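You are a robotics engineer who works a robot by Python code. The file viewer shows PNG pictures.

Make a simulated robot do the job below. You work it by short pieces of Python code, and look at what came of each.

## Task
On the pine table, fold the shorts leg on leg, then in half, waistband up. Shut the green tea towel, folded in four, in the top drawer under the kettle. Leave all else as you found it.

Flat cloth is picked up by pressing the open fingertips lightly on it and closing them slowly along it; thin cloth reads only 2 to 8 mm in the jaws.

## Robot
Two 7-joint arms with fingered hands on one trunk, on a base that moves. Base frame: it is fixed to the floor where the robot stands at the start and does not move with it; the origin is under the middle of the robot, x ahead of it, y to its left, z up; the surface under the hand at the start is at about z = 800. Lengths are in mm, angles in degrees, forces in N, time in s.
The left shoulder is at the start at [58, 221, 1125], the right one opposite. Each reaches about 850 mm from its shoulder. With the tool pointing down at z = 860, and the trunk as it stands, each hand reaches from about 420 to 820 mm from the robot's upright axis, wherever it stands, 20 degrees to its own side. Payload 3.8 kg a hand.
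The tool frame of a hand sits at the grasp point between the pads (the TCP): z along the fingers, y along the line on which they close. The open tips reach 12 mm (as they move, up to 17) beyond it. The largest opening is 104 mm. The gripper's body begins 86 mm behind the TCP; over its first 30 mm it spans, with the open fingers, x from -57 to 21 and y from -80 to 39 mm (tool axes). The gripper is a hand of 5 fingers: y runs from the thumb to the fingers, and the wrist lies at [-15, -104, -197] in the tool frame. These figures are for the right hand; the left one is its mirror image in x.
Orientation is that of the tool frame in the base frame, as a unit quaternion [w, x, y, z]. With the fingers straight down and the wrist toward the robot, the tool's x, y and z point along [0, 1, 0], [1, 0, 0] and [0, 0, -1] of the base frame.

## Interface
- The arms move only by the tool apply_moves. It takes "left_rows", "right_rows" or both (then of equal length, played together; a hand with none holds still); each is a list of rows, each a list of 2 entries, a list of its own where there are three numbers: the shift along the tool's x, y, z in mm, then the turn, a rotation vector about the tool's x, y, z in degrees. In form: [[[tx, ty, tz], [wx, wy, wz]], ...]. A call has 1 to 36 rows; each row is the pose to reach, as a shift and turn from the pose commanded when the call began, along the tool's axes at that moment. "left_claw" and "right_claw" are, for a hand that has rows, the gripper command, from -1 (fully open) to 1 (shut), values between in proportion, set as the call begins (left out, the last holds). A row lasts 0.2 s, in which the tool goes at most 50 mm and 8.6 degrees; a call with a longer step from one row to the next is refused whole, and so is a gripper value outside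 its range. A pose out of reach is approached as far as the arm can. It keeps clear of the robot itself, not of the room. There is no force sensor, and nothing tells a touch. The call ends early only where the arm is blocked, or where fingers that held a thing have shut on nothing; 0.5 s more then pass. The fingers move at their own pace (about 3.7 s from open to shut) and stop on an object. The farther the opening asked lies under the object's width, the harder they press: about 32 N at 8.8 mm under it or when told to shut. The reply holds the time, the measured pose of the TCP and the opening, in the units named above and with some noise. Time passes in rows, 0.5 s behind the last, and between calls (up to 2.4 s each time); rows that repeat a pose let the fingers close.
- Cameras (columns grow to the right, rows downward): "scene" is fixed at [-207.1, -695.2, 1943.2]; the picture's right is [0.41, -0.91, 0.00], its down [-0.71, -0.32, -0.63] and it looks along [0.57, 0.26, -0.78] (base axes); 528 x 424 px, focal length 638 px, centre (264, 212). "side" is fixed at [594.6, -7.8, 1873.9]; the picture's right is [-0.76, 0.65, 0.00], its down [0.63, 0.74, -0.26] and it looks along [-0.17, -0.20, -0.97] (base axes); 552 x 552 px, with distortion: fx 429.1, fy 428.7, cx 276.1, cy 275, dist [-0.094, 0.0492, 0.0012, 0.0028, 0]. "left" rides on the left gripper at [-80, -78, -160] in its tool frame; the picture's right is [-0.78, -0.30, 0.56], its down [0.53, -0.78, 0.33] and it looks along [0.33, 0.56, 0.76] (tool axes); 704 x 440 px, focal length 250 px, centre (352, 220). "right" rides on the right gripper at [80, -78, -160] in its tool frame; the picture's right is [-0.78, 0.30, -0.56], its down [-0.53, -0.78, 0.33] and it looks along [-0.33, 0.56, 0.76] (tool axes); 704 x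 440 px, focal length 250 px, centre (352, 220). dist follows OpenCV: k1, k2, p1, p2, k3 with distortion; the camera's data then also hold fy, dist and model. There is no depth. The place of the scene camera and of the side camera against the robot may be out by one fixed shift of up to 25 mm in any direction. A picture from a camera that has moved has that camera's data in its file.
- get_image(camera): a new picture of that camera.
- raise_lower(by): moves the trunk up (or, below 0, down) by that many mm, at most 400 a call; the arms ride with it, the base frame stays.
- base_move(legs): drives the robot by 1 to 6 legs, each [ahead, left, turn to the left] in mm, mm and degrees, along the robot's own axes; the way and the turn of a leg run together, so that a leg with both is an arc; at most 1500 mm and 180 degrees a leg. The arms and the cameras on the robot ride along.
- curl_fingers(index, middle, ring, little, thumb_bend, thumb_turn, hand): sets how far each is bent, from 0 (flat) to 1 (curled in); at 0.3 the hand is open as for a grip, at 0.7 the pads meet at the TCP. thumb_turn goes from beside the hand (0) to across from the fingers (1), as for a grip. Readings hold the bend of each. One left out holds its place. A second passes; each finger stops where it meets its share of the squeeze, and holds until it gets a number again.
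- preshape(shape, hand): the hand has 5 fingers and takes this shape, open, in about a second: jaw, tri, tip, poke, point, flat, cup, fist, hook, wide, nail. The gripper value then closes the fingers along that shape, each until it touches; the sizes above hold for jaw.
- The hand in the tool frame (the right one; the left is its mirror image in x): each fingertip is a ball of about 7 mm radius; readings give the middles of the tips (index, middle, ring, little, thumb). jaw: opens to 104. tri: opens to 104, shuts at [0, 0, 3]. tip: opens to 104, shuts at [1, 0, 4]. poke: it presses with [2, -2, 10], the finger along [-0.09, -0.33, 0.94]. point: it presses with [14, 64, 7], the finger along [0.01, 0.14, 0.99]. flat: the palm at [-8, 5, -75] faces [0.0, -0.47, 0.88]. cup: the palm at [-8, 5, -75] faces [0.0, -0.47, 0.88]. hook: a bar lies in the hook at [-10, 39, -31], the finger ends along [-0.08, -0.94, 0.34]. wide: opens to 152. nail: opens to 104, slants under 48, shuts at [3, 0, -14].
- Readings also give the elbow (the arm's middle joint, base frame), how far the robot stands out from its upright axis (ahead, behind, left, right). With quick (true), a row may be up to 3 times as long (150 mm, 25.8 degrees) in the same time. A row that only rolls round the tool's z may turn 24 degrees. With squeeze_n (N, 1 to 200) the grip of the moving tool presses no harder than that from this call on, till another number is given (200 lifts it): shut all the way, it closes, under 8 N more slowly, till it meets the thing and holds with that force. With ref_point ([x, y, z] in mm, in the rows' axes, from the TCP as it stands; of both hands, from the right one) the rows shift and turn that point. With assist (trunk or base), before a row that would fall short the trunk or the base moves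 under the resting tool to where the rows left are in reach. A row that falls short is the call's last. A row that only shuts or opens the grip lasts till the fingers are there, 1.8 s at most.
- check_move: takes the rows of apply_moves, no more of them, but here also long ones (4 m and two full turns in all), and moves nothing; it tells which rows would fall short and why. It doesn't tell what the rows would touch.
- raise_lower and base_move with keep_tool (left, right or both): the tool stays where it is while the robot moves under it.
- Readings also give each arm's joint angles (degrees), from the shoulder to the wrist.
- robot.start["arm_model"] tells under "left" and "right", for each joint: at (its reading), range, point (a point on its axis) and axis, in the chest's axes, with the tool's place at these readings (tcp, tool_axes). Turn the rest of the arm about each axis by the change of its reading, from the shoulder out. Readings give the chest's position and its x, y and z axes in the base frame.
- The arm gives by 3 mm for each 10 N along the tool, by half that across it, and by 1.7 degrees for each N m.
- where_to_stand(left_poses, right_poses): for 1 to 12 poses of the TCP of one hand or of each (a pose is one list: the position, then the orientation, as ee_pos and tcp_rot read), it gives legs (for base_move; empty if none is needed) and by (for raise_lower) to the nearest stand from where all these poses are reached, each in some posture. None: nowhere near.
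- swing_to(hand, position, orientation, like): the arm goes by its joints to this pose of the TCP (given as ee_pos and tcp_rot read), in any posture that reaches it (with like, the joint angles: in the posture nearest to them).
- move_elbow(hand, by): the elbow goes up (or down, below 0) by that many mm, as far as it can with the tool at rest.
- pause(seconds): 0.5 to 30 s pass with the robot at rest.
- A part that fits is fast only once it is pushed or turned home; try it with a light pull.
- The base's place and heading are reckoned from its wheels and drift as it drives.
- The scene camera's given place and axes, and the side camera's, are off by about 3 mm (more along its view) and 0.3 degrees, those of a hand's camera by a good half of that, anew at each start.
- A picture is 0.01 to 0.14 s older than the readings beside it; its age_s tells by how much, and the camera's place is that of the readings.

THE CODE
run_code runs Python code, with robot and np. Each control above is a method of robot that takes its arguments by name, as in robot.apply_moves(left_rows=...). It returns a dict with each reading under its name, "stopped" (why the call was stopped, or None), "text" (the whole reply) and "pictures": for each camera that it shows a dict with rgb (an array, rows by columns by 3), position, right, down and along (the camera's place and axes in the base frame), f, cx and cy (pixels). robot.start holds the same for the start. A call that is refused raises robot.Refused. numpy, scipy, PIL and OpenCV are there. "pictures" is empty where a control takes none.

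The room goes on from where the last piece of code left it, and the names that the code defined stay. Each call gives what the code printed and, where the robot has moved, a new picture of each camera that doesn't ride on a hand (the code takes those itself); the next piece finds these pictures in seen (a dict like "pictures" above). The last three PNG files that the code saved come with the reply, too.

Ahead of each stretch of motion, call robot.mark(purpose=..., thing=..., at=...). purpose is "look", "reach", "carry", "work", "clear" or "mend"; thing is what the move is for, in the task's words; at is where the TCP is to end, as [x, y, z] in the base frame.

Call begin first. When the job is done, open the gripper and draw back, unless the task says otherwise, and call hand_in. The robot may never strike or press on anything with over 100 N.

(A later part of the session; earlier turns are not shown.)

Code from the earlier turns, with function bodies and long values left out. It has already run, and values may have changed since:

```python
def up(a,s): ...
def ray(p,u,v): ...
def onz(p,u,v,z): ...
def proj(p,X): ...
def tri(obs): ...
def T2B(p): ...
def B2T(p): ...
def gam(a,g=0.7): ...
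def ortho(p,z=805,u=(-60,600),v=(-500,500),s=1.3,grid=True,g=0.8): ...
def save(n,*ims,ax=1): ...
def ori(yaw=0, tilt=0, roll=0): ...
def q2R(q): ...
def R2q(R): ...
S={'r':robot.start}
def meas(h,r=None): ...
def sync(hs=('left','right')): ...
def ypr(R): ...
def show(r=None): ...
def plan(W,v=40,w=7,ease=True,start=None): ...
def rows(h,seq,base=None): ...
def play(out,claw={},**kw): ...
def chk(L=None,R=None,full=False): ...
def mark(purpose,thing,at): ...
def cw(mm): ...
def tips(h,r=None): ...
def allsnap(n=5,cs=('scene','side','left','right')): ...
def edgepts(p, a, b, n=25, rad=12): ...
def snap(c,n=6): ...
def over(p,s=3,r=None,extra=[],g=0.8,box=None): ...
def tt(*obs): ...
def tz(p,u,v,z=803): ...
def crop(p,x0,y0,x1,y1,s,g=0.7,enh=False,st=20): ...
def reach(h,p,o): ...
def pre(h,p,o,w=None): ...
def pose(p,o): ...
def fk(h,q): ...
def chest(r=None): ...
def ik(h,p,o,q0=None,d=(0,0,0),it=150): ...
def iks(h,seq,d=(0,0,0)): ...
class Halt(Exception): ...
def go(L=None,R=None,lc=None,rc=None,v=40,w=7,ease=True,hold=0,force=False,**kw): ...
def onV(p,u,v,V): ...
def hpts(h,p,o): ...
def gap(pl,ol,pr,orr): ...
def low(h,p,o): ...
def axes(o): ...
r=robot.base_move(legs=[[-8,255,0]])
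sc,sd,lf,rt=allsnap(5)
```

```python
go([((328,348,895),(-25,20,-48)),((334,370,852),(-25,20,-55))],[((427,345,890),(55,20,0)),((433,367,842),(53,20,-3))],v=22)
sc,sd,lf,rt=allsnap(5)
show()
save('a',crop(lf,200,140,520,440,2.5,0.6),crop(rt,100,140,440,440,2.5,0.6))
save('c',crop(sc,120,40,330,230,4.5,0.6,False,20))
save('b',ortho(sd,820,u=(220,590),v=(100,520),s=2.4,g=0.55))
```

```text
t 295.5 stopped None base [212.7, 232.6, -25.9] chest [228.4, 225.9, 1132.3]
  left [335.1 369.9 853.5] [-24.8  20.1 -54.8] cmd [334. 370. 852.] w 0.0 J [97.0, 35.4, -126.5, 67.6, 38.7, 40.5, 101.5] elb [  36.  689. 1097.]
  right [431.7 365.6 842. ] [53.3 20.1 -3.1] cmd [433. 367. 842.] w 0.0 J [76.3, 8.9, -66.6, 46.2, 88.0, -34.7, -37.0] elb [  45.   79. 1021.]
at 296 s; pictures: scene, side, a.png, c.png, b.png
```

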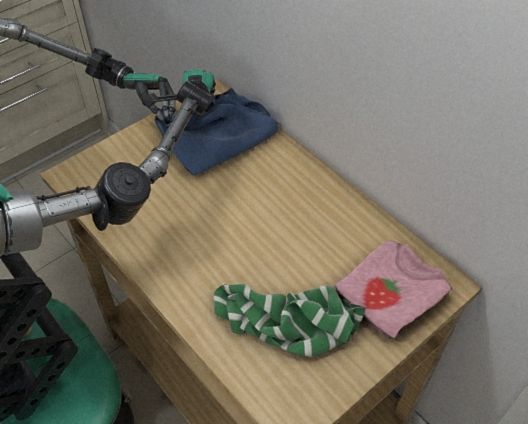

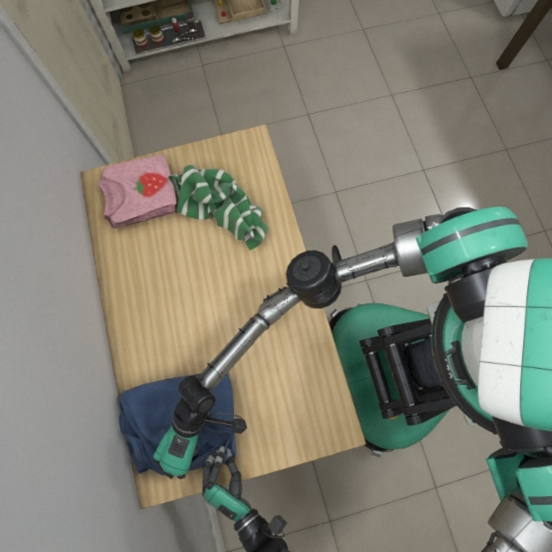

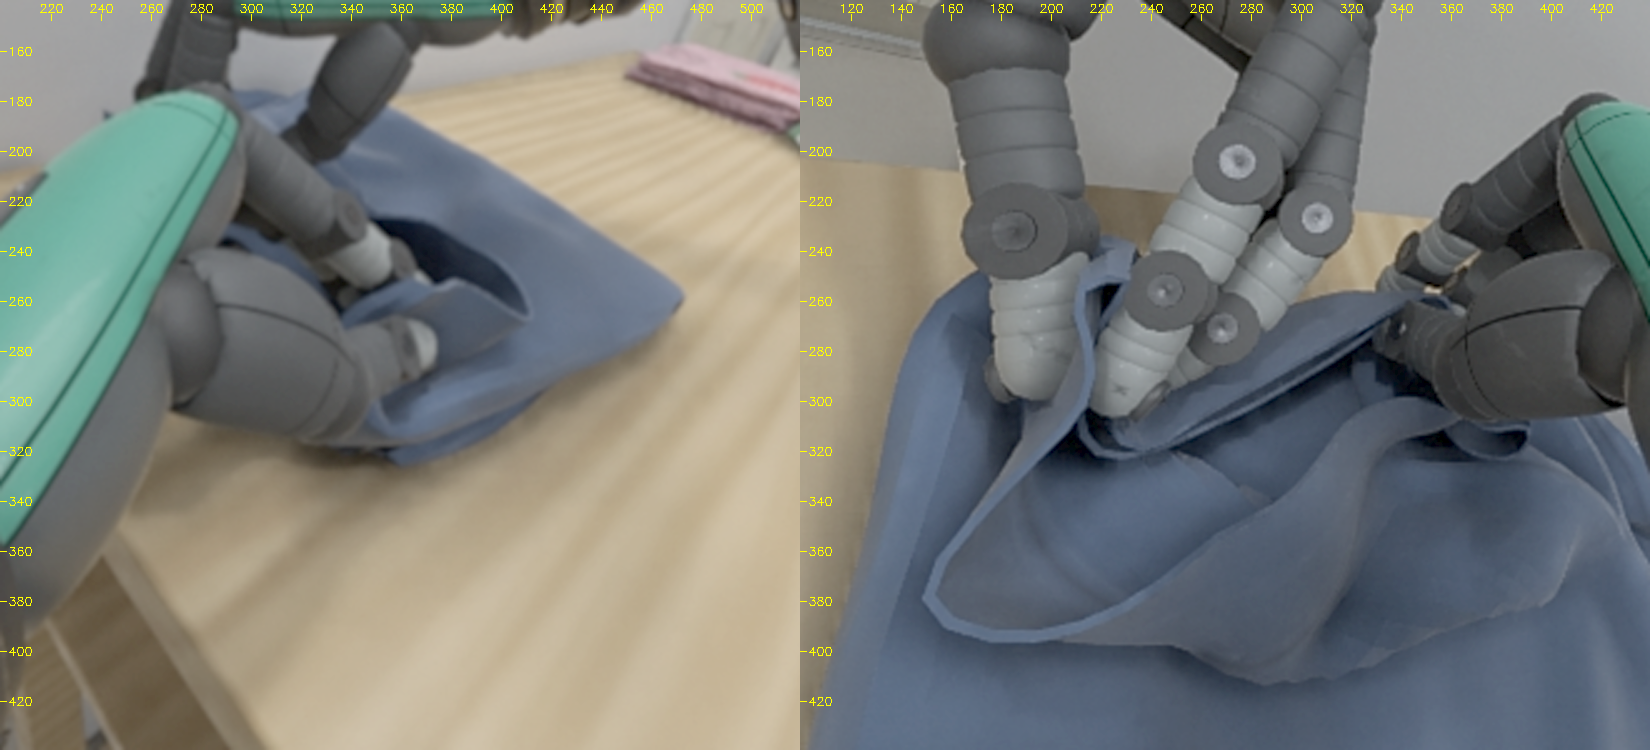

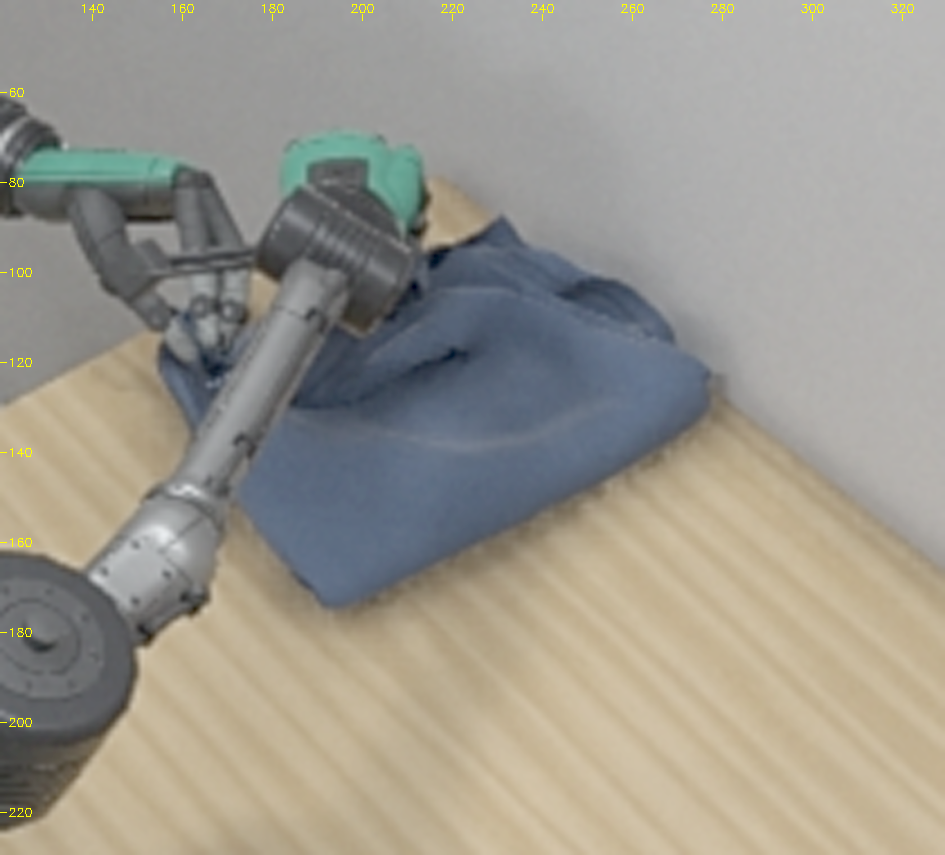

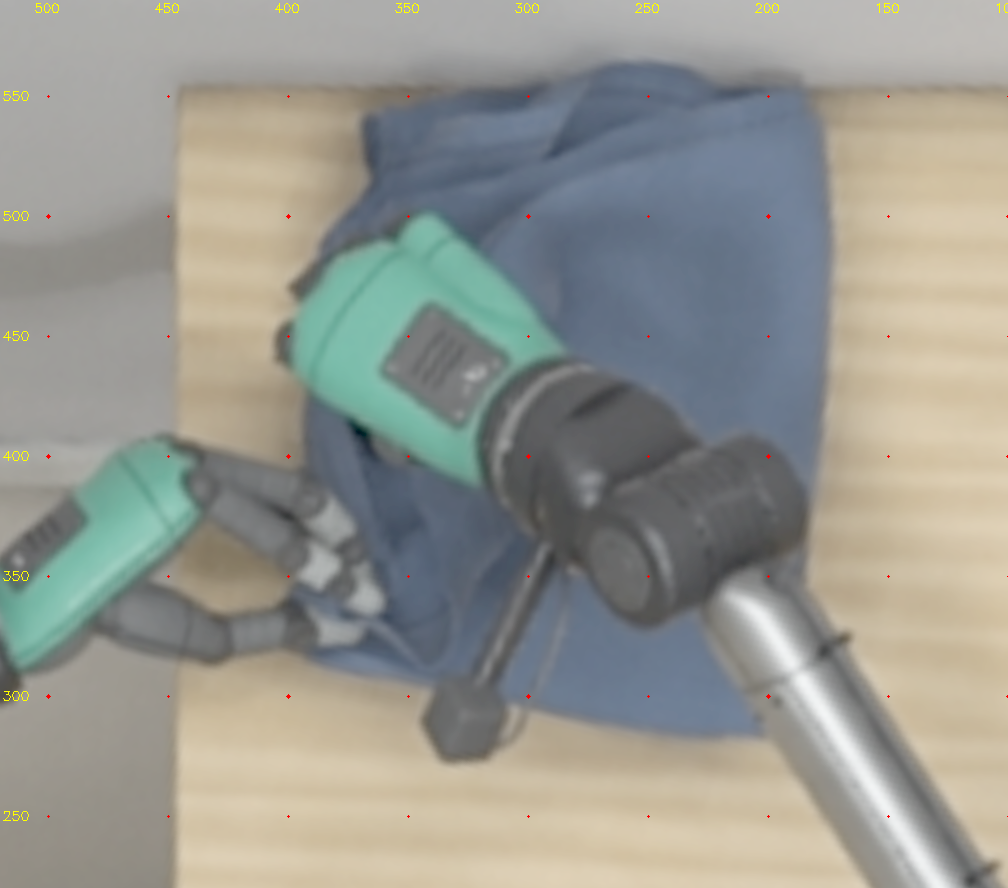

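```python
mark('mend','fold the shorts in half, waistband up',(430,330,848))
go([((330,325,912),(-25,20,-62)),((328,238,928),(-25,20,-72))],[((428,320,905),(54,19,0)),((426,236,920),(55,16,0))],v=25)
sc,sd,lf,rt=allsnap(5)
show()
save('a',crop(lf,200,140,520,440,2.5,0.6),crop(rt,100,140,440,440,2.5,0.6))
save('c',crop(sc,120,40,330,230,4.5,0.6,False,20))
save('b',ortho(sd,815,u=(220,590),v=(60,520),s=2.4,g=0.55))
```

```text
t 297.6 stopped None base [212.7, 232.6, -25.9] chest [228.8, 225.5, 1132.1]
  left [331.4 239.1 928.9] [-24.4  20.1 -71.8] cmd [328. 238. 928.] w 0.0 J [95.2, 21.6, -119.2, 61.5, 45.1, 42.8, 110.4] elb [  62.  622. 1091.]
  right [424.4 234.1 919.1] [54.8 16.2 -0.1] cmd [426. 236. 920.] w 0.0 J [81.1, 25.1, -60.7, 55.2, 96.1, -53.1, -41.2] elb [  35.   -4. 1052.]
at 298 s; pictures: scene, side, a.png, c.png, b.png
```

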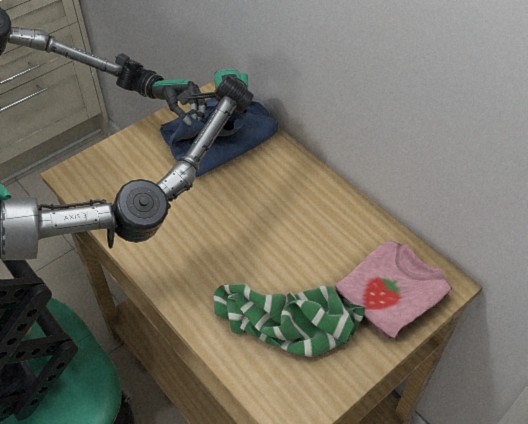

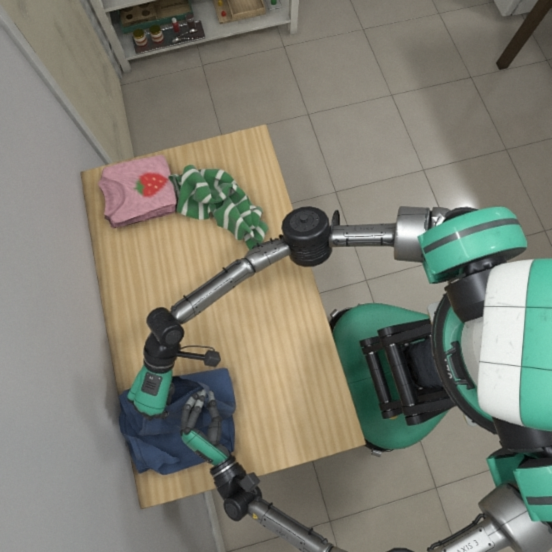

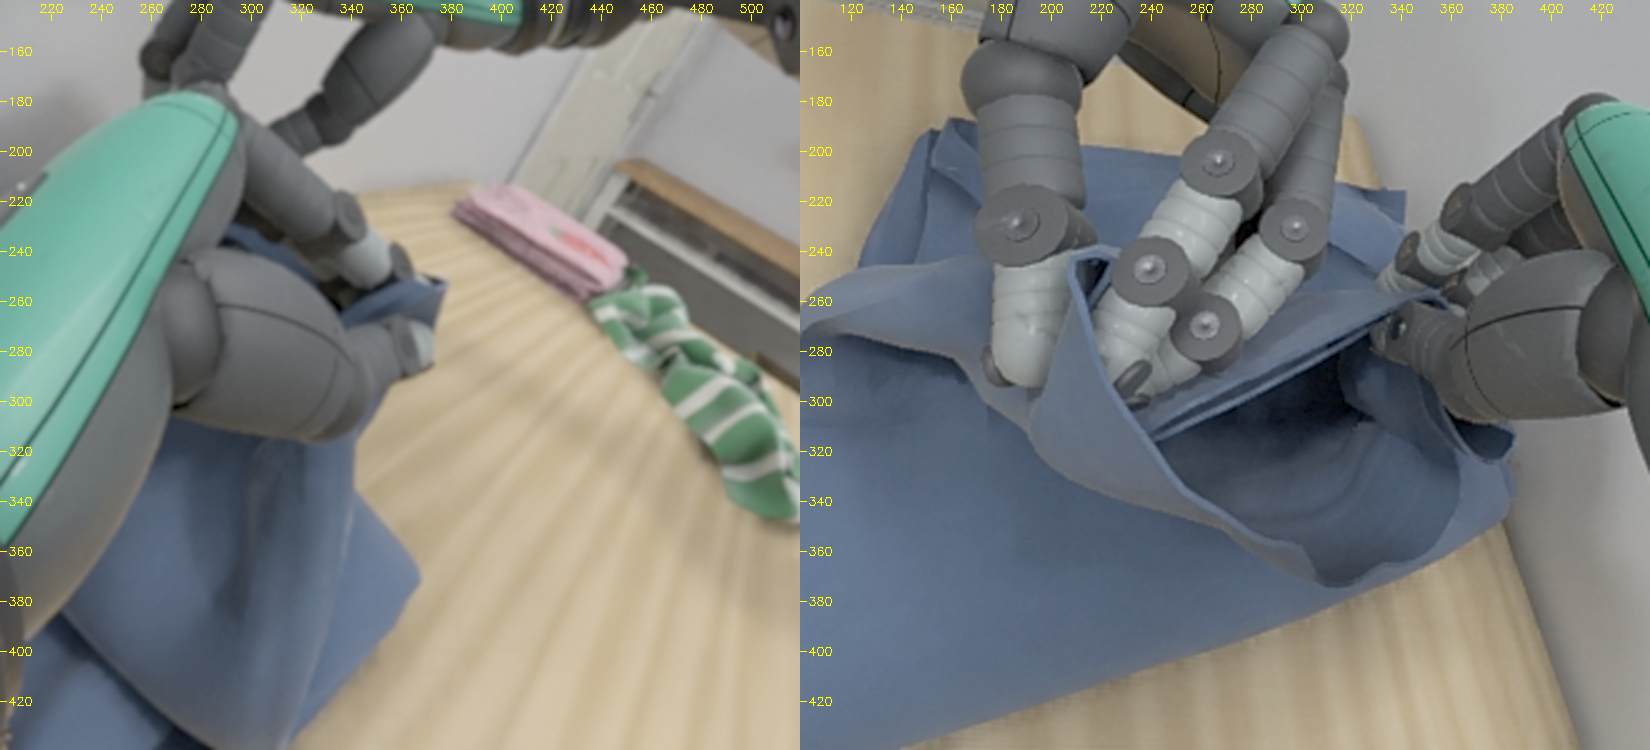

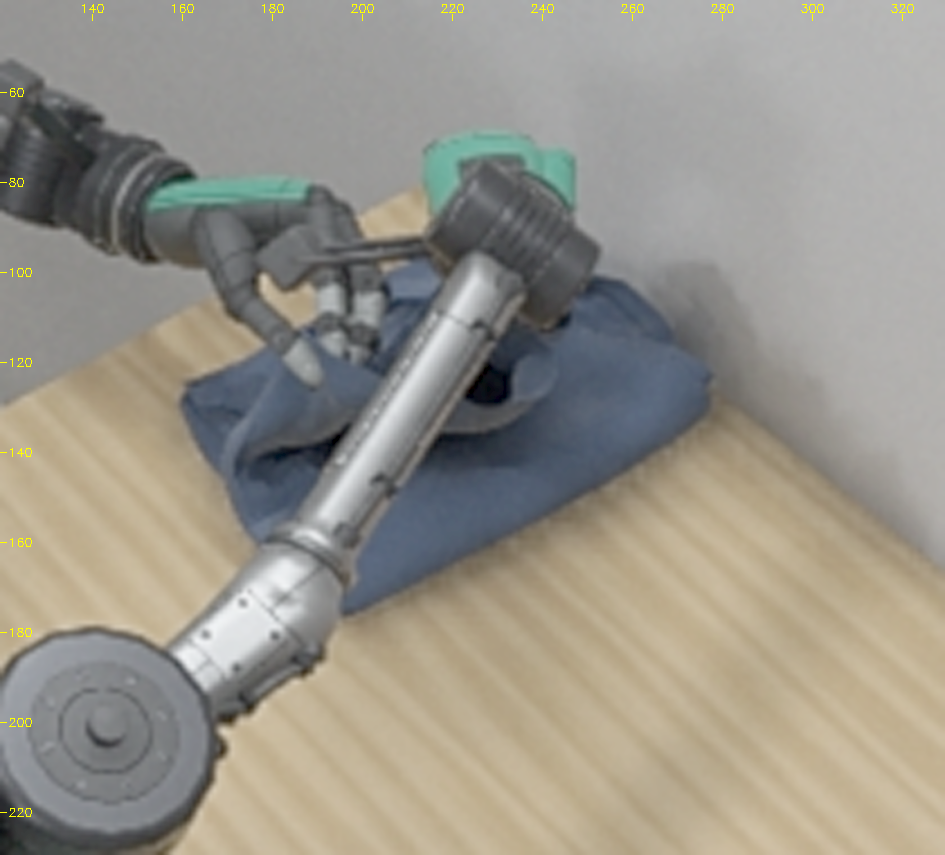

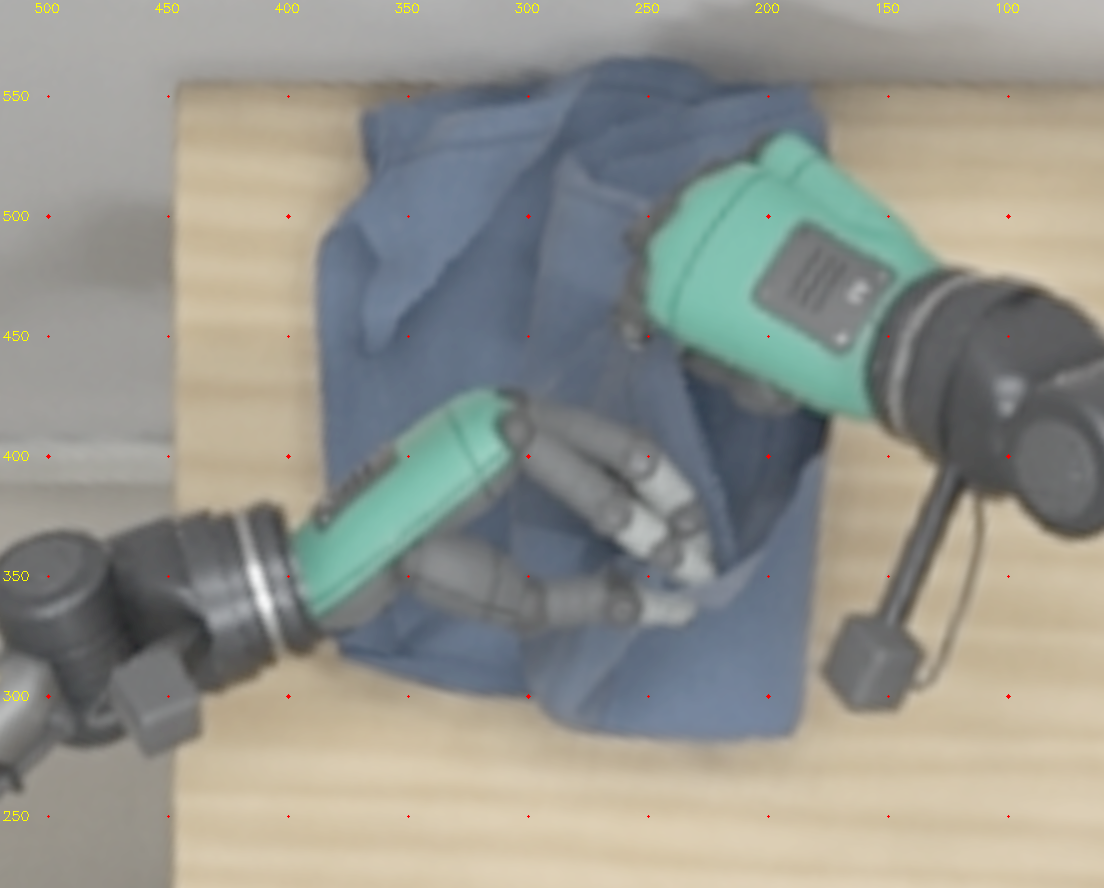

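```python
go([((328,205,1000),(-25,20,-72)),((322,175,1035),(-25,20,-72)),((318,125,1018),(-25,20,-72))],[((421,203,995),(55,16,0)),((415,173,1030),(55,16,0)),((411,123,1012),(55,16,0))],v=25)
sc,sd,lf,rt=allsnap(5)
show()
save('a',lf['rgb'],rt['rgb'],ax=0)
save('c',crop(sc,120,40,330,230,4.5,0.6,False,20))
save('b',ortho(sd,812,u=(220,590),v=(20,480),s=2.4,g=0.55))
```

```text
t 299.9 stopped None base [212.7, 232.6, -25.9] chest [228.9, 225.0, 1132.0]
  left [ 320.   125.3 1017.8] [-24.6  20.1 -71.9] cmd [ 318.  125. 1018.] w 0.0 J [102.6, 11.2, -114.3, 63.2, 48.9, 29.5, 114.0] elb [  73.  569. 1130.]
  right [ 410.6  120.5 1010.6] [54.9 16.2  0.2] cmd [ 411.  123. 1012.] w 0.0 J [87.4, 36.0, -55.0, 56.0, 101.7, -67.0, -45.1] elb [  17.  -55. 1090.]
at 300 s; pictures: scene, side, a.png, c.png, b.png
```

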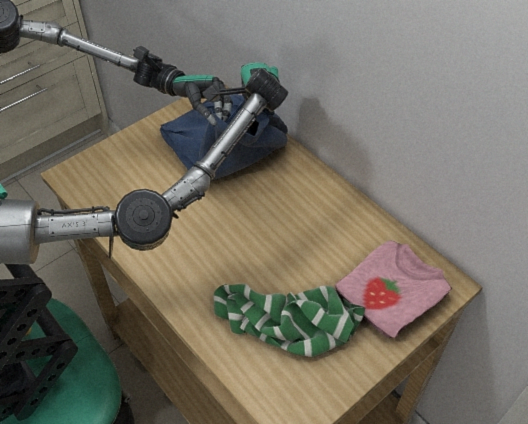

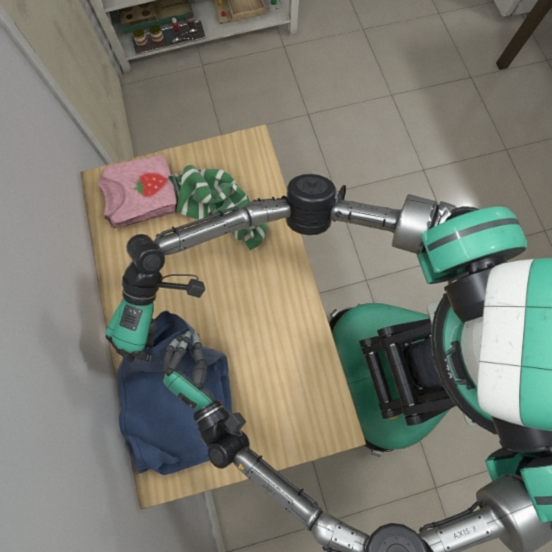

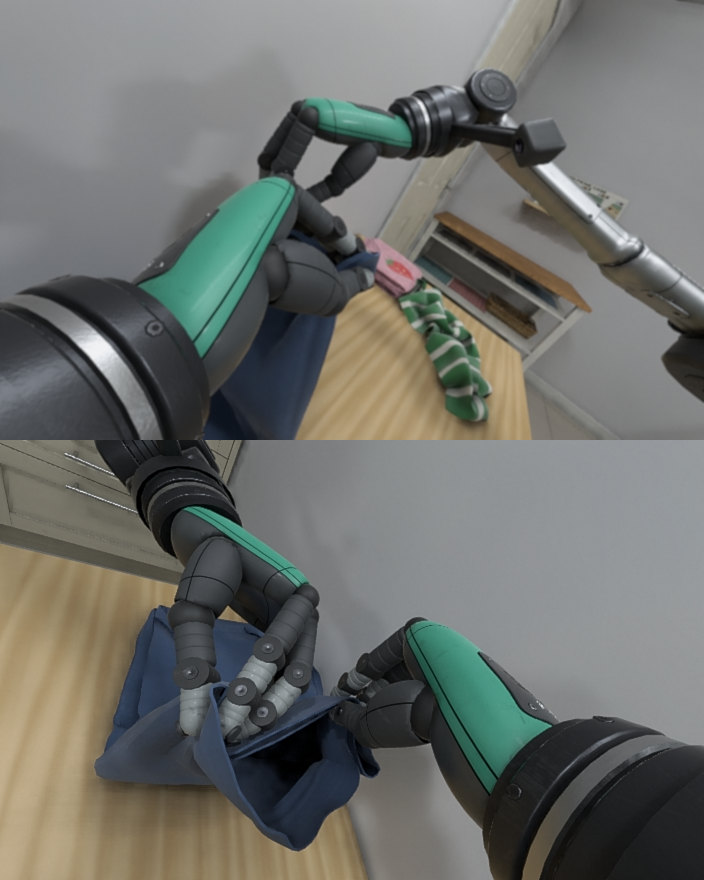

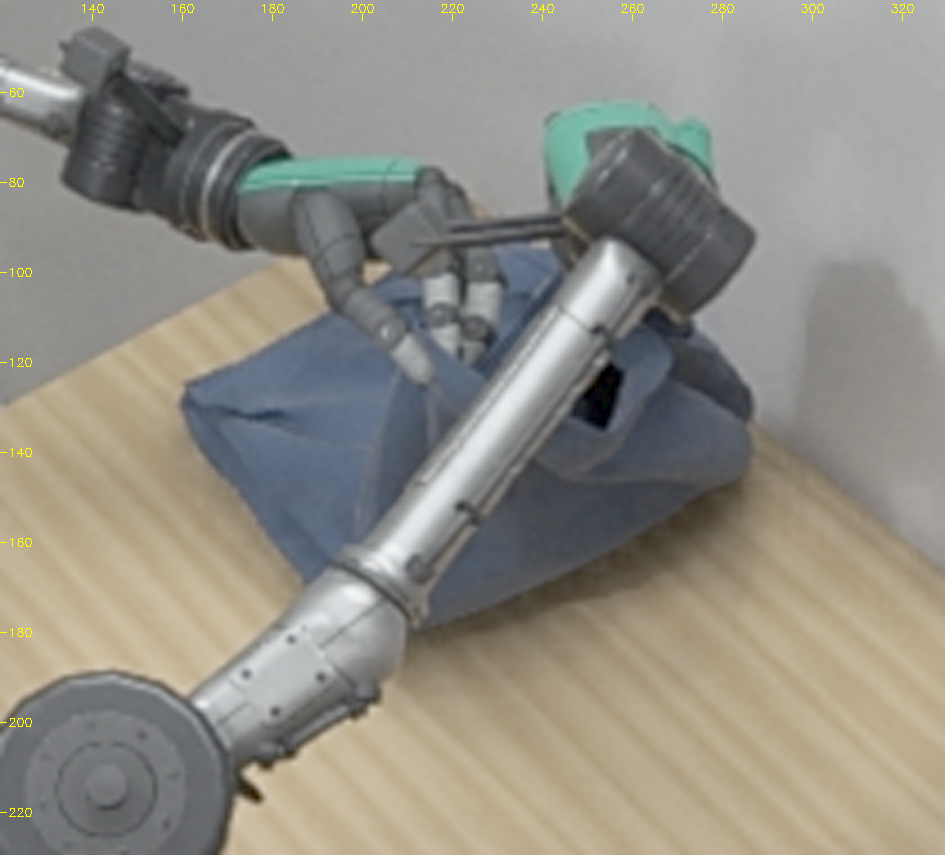

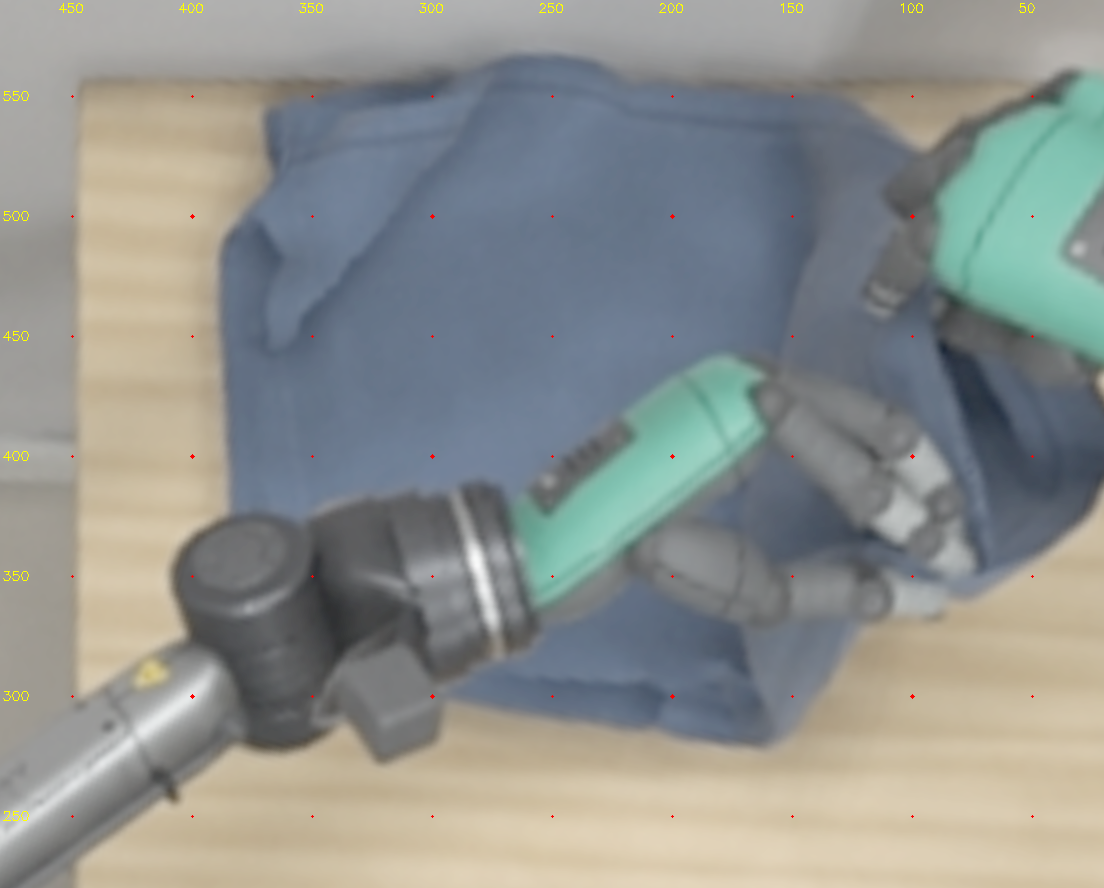

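```python
mark('work','fold the shorts in half, waistband up',(424,328,850))
go([((319,135,1003),(-25,20,-72)),((322,195,988),(-25,20,-75)),((325,255,957),(-25,20,-78)),((329,300,915),(-25,20,-80)),((331,322,878),(-25,20,-80))],
   [((412,133,997),(55,16,0)),((415,195,982),(55,16,0)),((418,257,950),(55,16,0)),((421,303,903),(55,16,0)),((422,328,858),(55,16,0))],v=25)
sc,sd,lf,rt=allsnap(5)
show()
save('a',crop(lf,200,140,520,440,2.5,0.6),crop(rt,100,140,440,440,2.5,0.6))
save('c',crop(sc,120,40,330,230,4.5,0.6,False,20))
save('b',ortho(sd,815,u=(220,590),v=(60,520),s=2.4,g=0.55))
```

```text
t 303.1 stopped None base [212.7, 232.6, -25.9] chest [229.0, 225.5, 1131.6]
  left [332.9 322.8 878.5] [-24.6  19.9 -79.8] cmd [331. 322. 878.] w 0.0 J [84.7, 21.2, -120.3, 43.1, 42.6, 64.5, 116.8] elb [  52.  620. 1039.]
  right [421.8 325.9 857.4] [55. 16.  0.] cmd [422. 328. 858.] w 0.0 J [78.2, 13.7, -65.0, 48.7, 91.7, -44.3, -38.8] elb [  45.   54. 1031.]
at 303 s; pictures: scene, side, a.png, c.png, b.png
```

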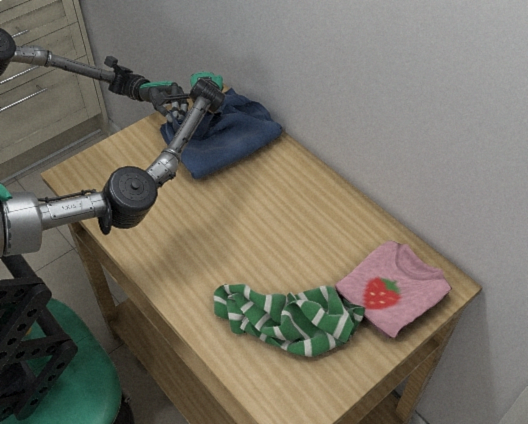

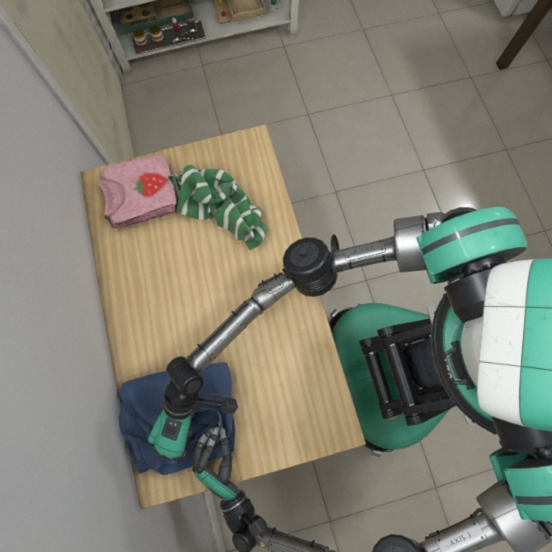

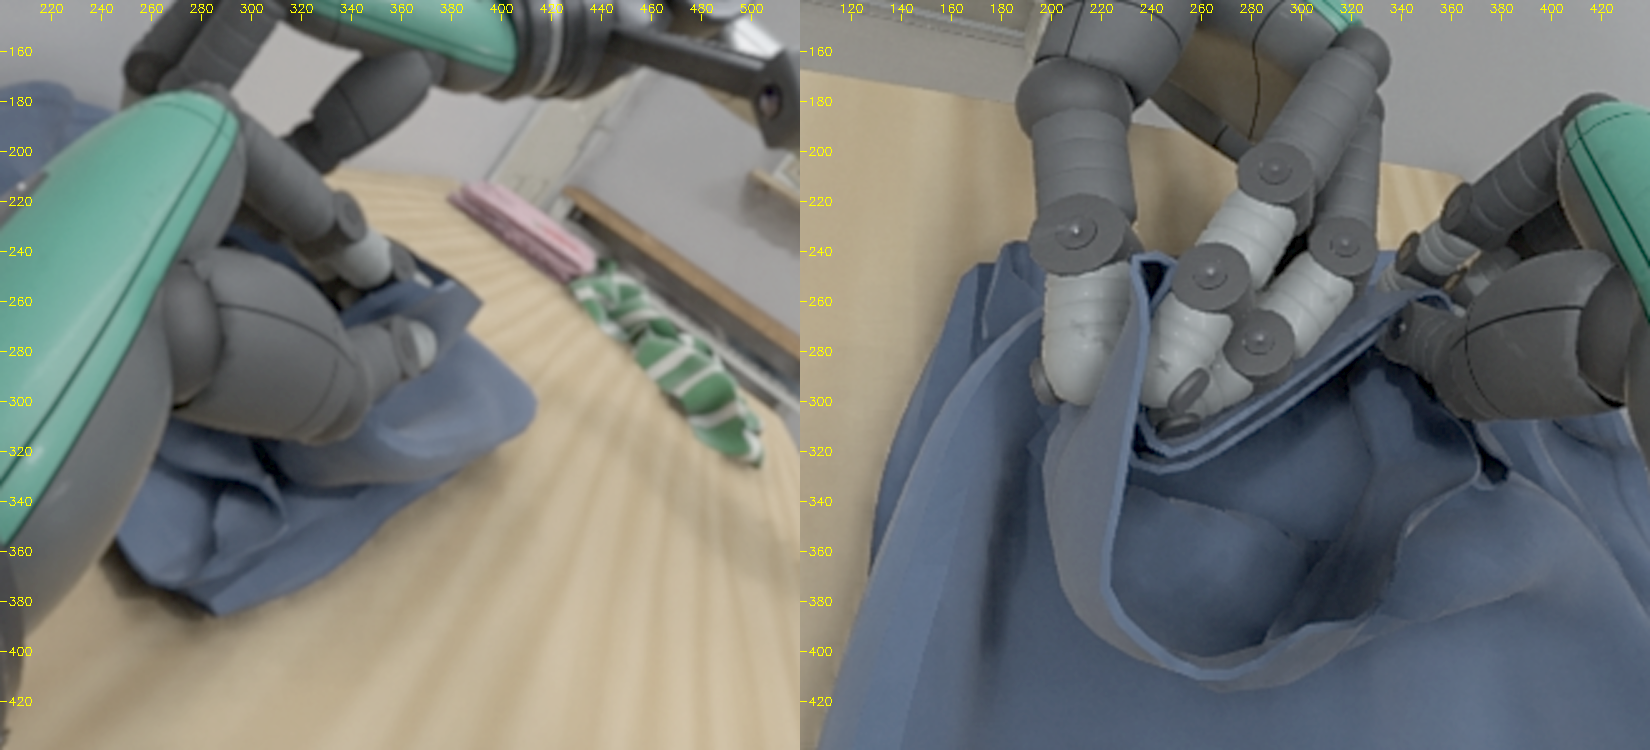

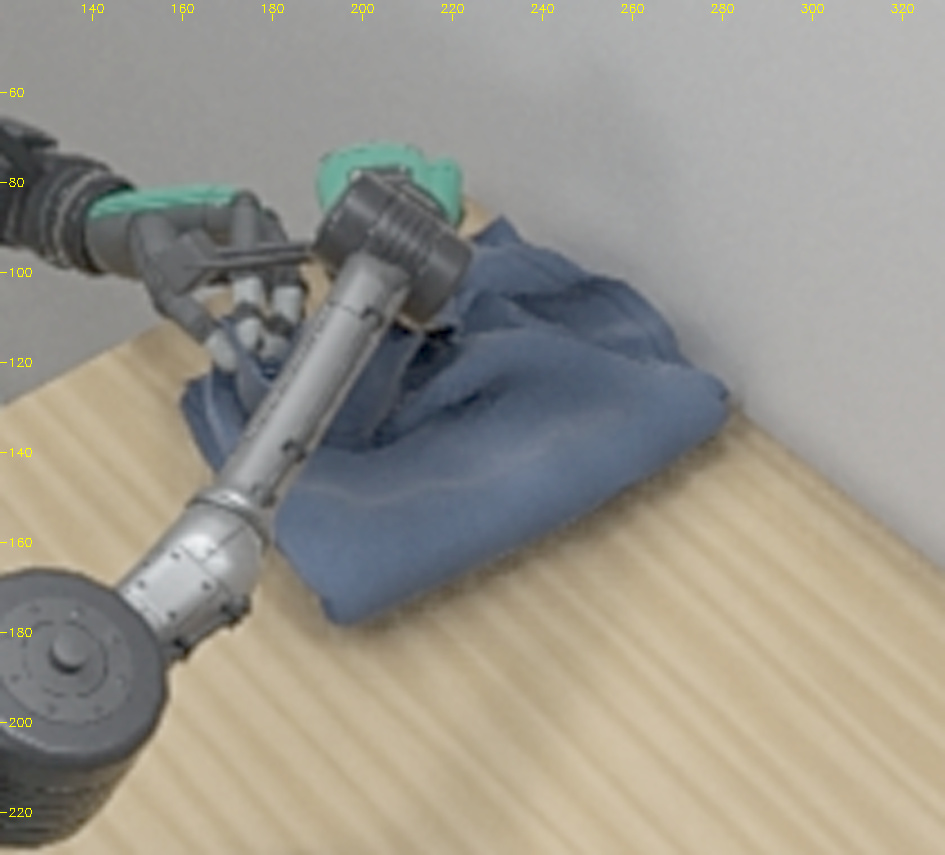

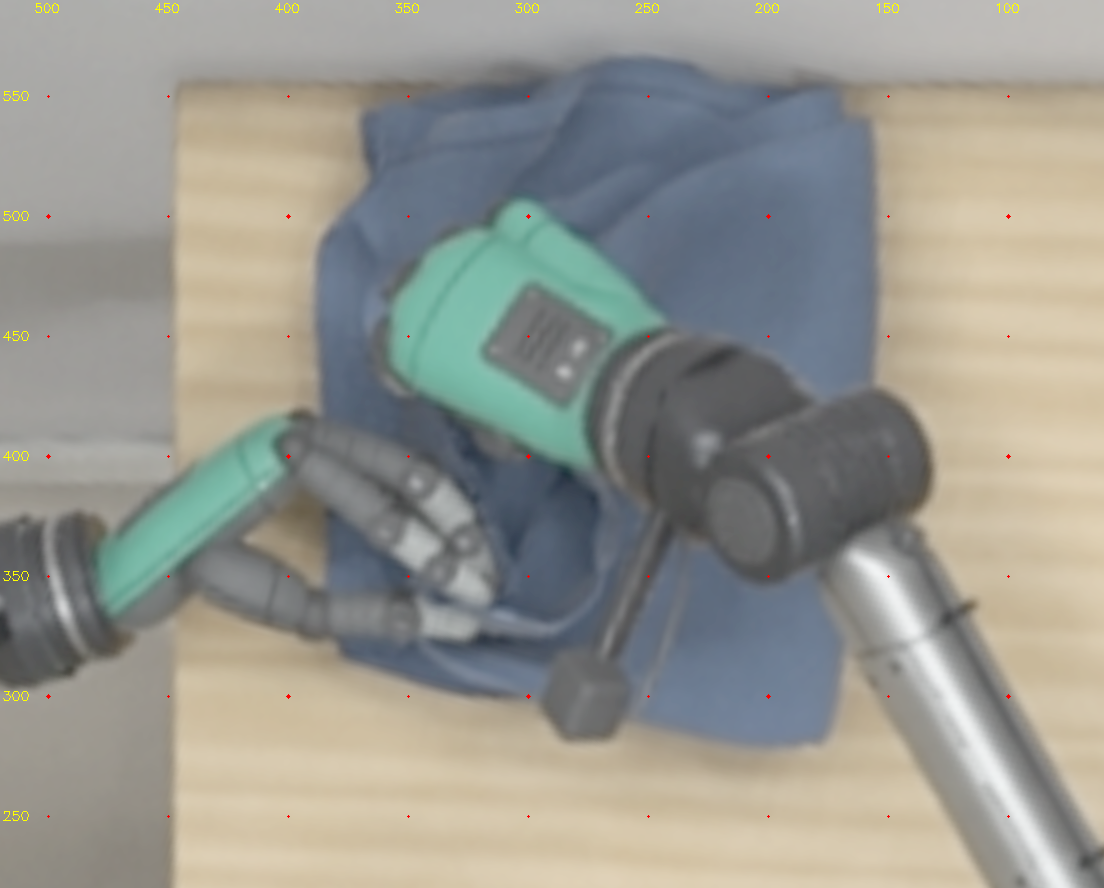

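```python
go([((329,332,876),(-25,20,-80))],[((421,337,853),(55,16,0))],v=10)
mark('clear','waistband of the shorts',(300,430,905))
go([((326,336,876),(-25,20,-80))],None,lc=cw(30),v=1,ease=False,hold=1)
go([((316,385,882),(-25,20,-78)),((290,440,930),(-28,20,-50))],[((430,347,848),(55,16,0)),((440,356,840),(54,17,0))],v=30)
sc,sd,lf,rt=allsnap(5)
show()
save('a',crop(lf,300,100,620,400,2.5,0.6),crop(rt,100,140,440,440,2.5,0.6))
save('c',crop(sc,120,40,330,230,4.5,0.6,False,20))
save('b',ortho(sd,815,u=(220,590),v=(60,520),s=2.4,g=0.55))
```

```text
t 308.8 stopped None base [212.7, 232.6, -25.9] chest [229.0, 225.5, 1131.5]
  left [290.1 438.9 929.9] [-27.6  20.  -50.2] cmd [290. 440. 930.] w 31.9 J [111.3, 55.3, -126.9, 88.2, 18.0, 36.2, 115.0] elb [ -28.  768. 1146.]
  right [440.2 355.1 839.4] [54.1 16.9  0. ] cmd [440. 356. 840.] w 0.0 J [79.4, 2.6, -62.2, 31.6, 94.2, -42.4, -48.1] elb [  51.  110. 1037.]
at 310 s; pictures: scene, side, a.png, c.png, b.png
```

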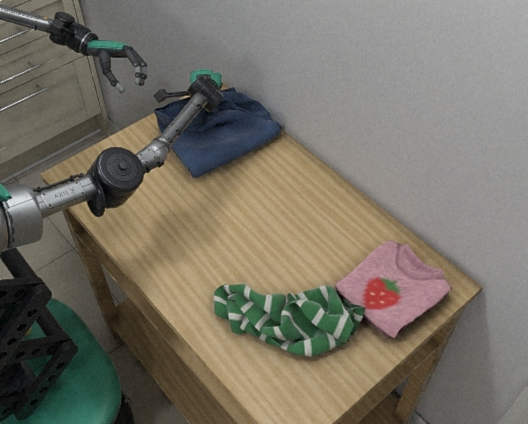

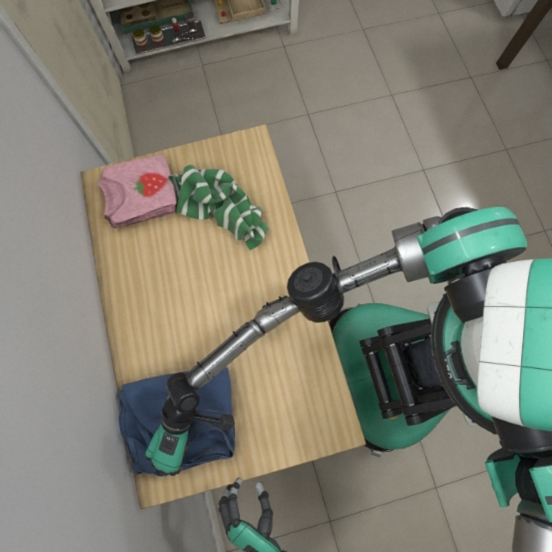

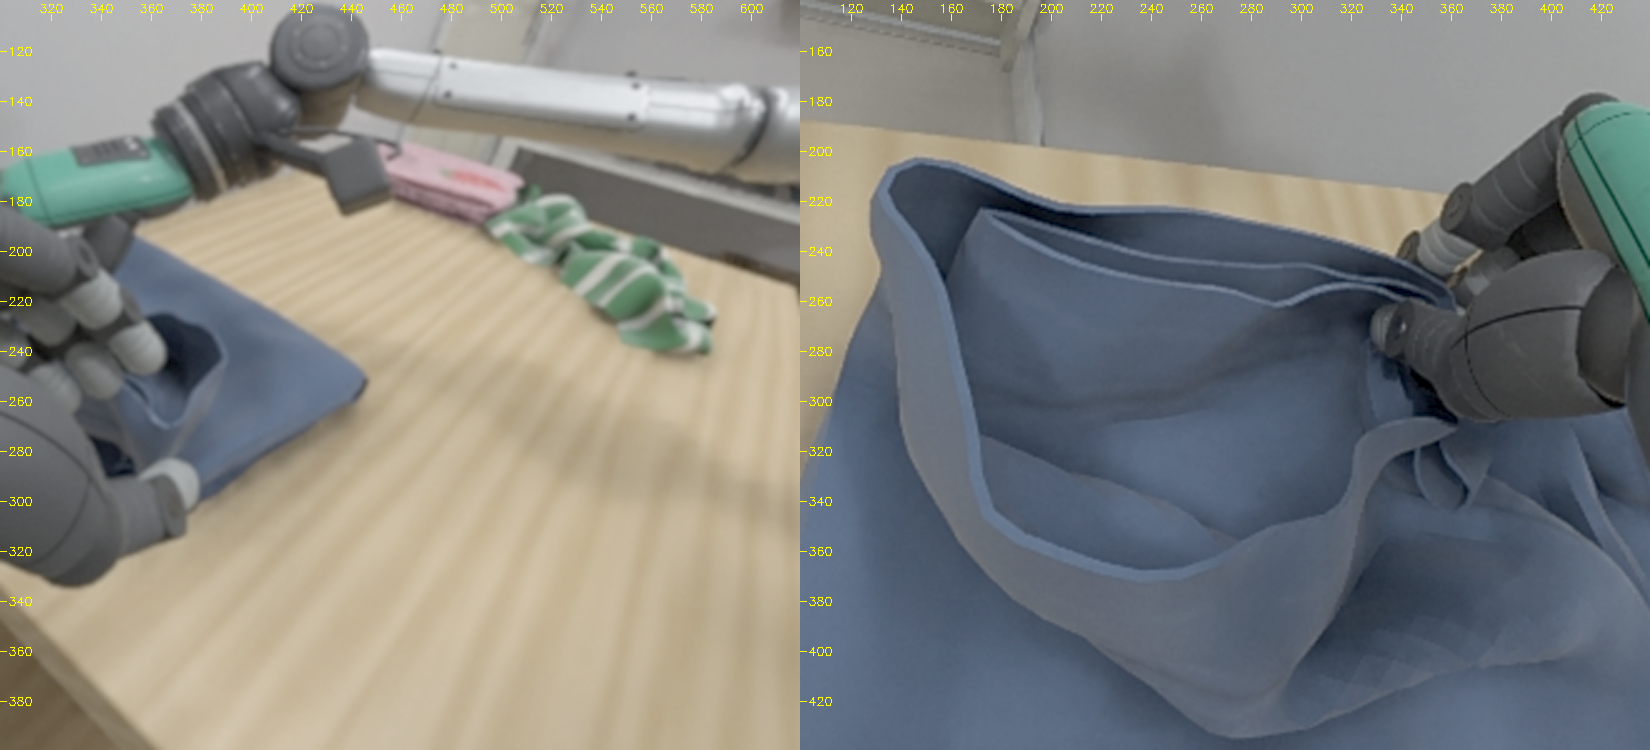

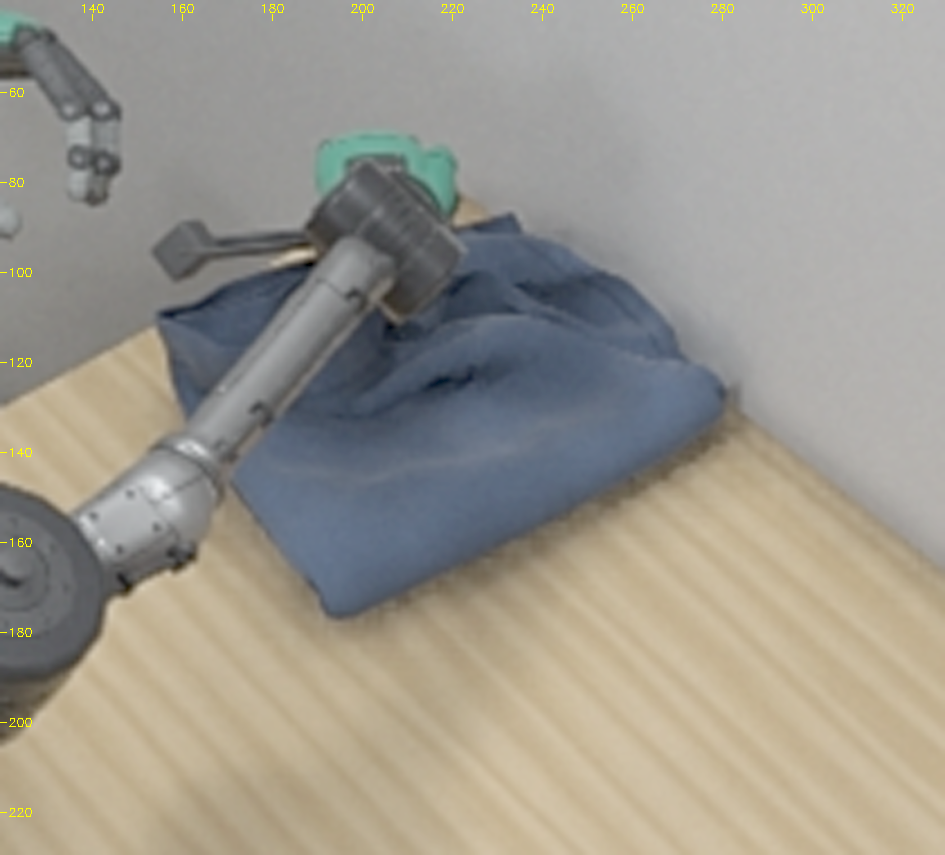

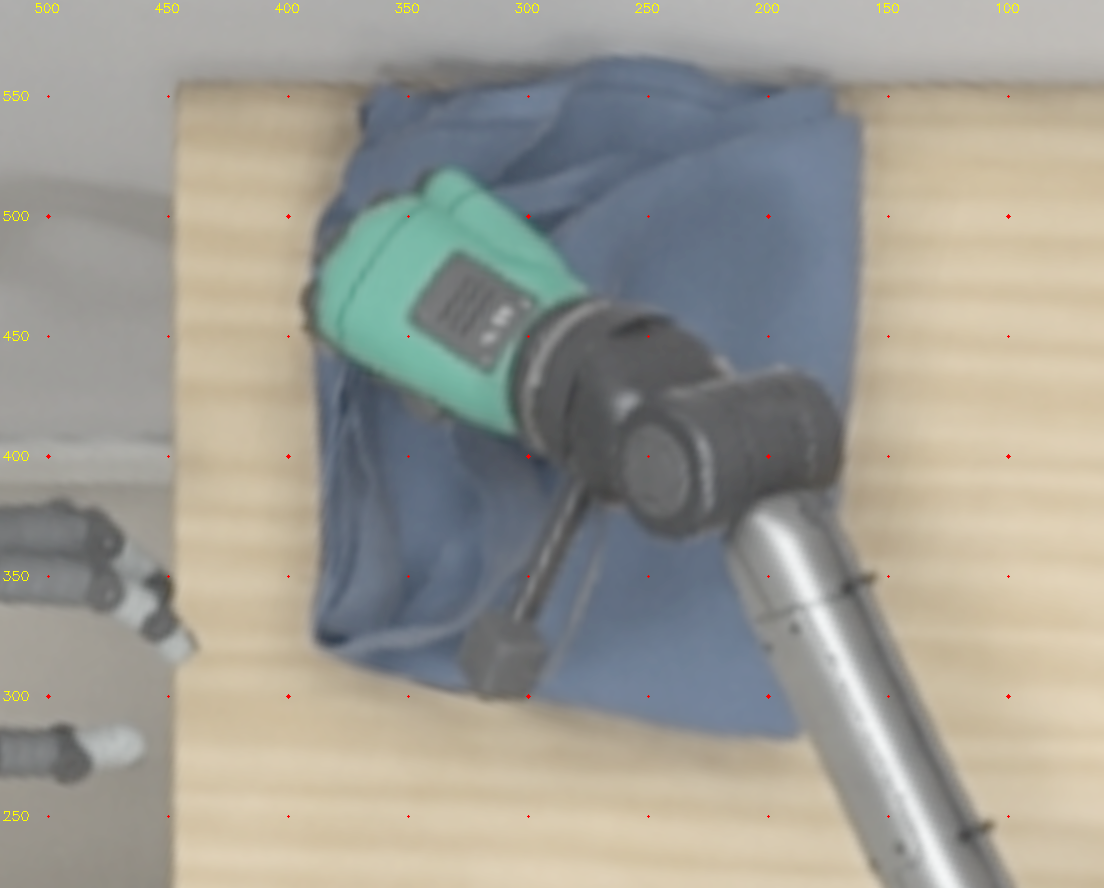

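```python
mark('clear','waistband of the shorts',(380,200,960))
go(None,[((445,367,843),(52,24,0))],rc=cw(32),v=2.5,ease=False,hold=1)
go(None,[((447,376,875),(50,28,0)),((400,270,940),(45,25,0)),((350,150,960),(35,20,0))],v=35)
sc,sd,lf,rt=allsnap(5)
show()
save('a',crop(lf,240,120,520,400,3,0.6),crop(rt,60,60,380,340,3,0.6))
save('c',crop(sc,120,40,330,230,4.5,0.6,False,20))
save('b',ortho(sd,825,u=(250,590),v=(120,460),s=3,g=0.55))
```

```text
t 314.4 stopped None base [212.7, 232.6, -25.9] chest [229.0, 225.8, 1131.8]
  left [290.1 438.9 929.9] [-27.6  20.  -50.2] cmd [290. 440. 930.] w 31.9 J [111.3, 55.2, -126.9, 88.1, 18.0, 36.3, 115.0] elb [ -27.  767. 1146.]
  right [350.2 148.5 959.2] [34.9 19.9  0. ] cmd [350. 150. 960.] w 30.8 J [77.4, 56.0, -64.4, 97.3, 76.8, -41.3, 2.3] elb [ -57. -128. 1068.]
at 314 s; pictures: scene, side, a.png, c.png, b.png
```

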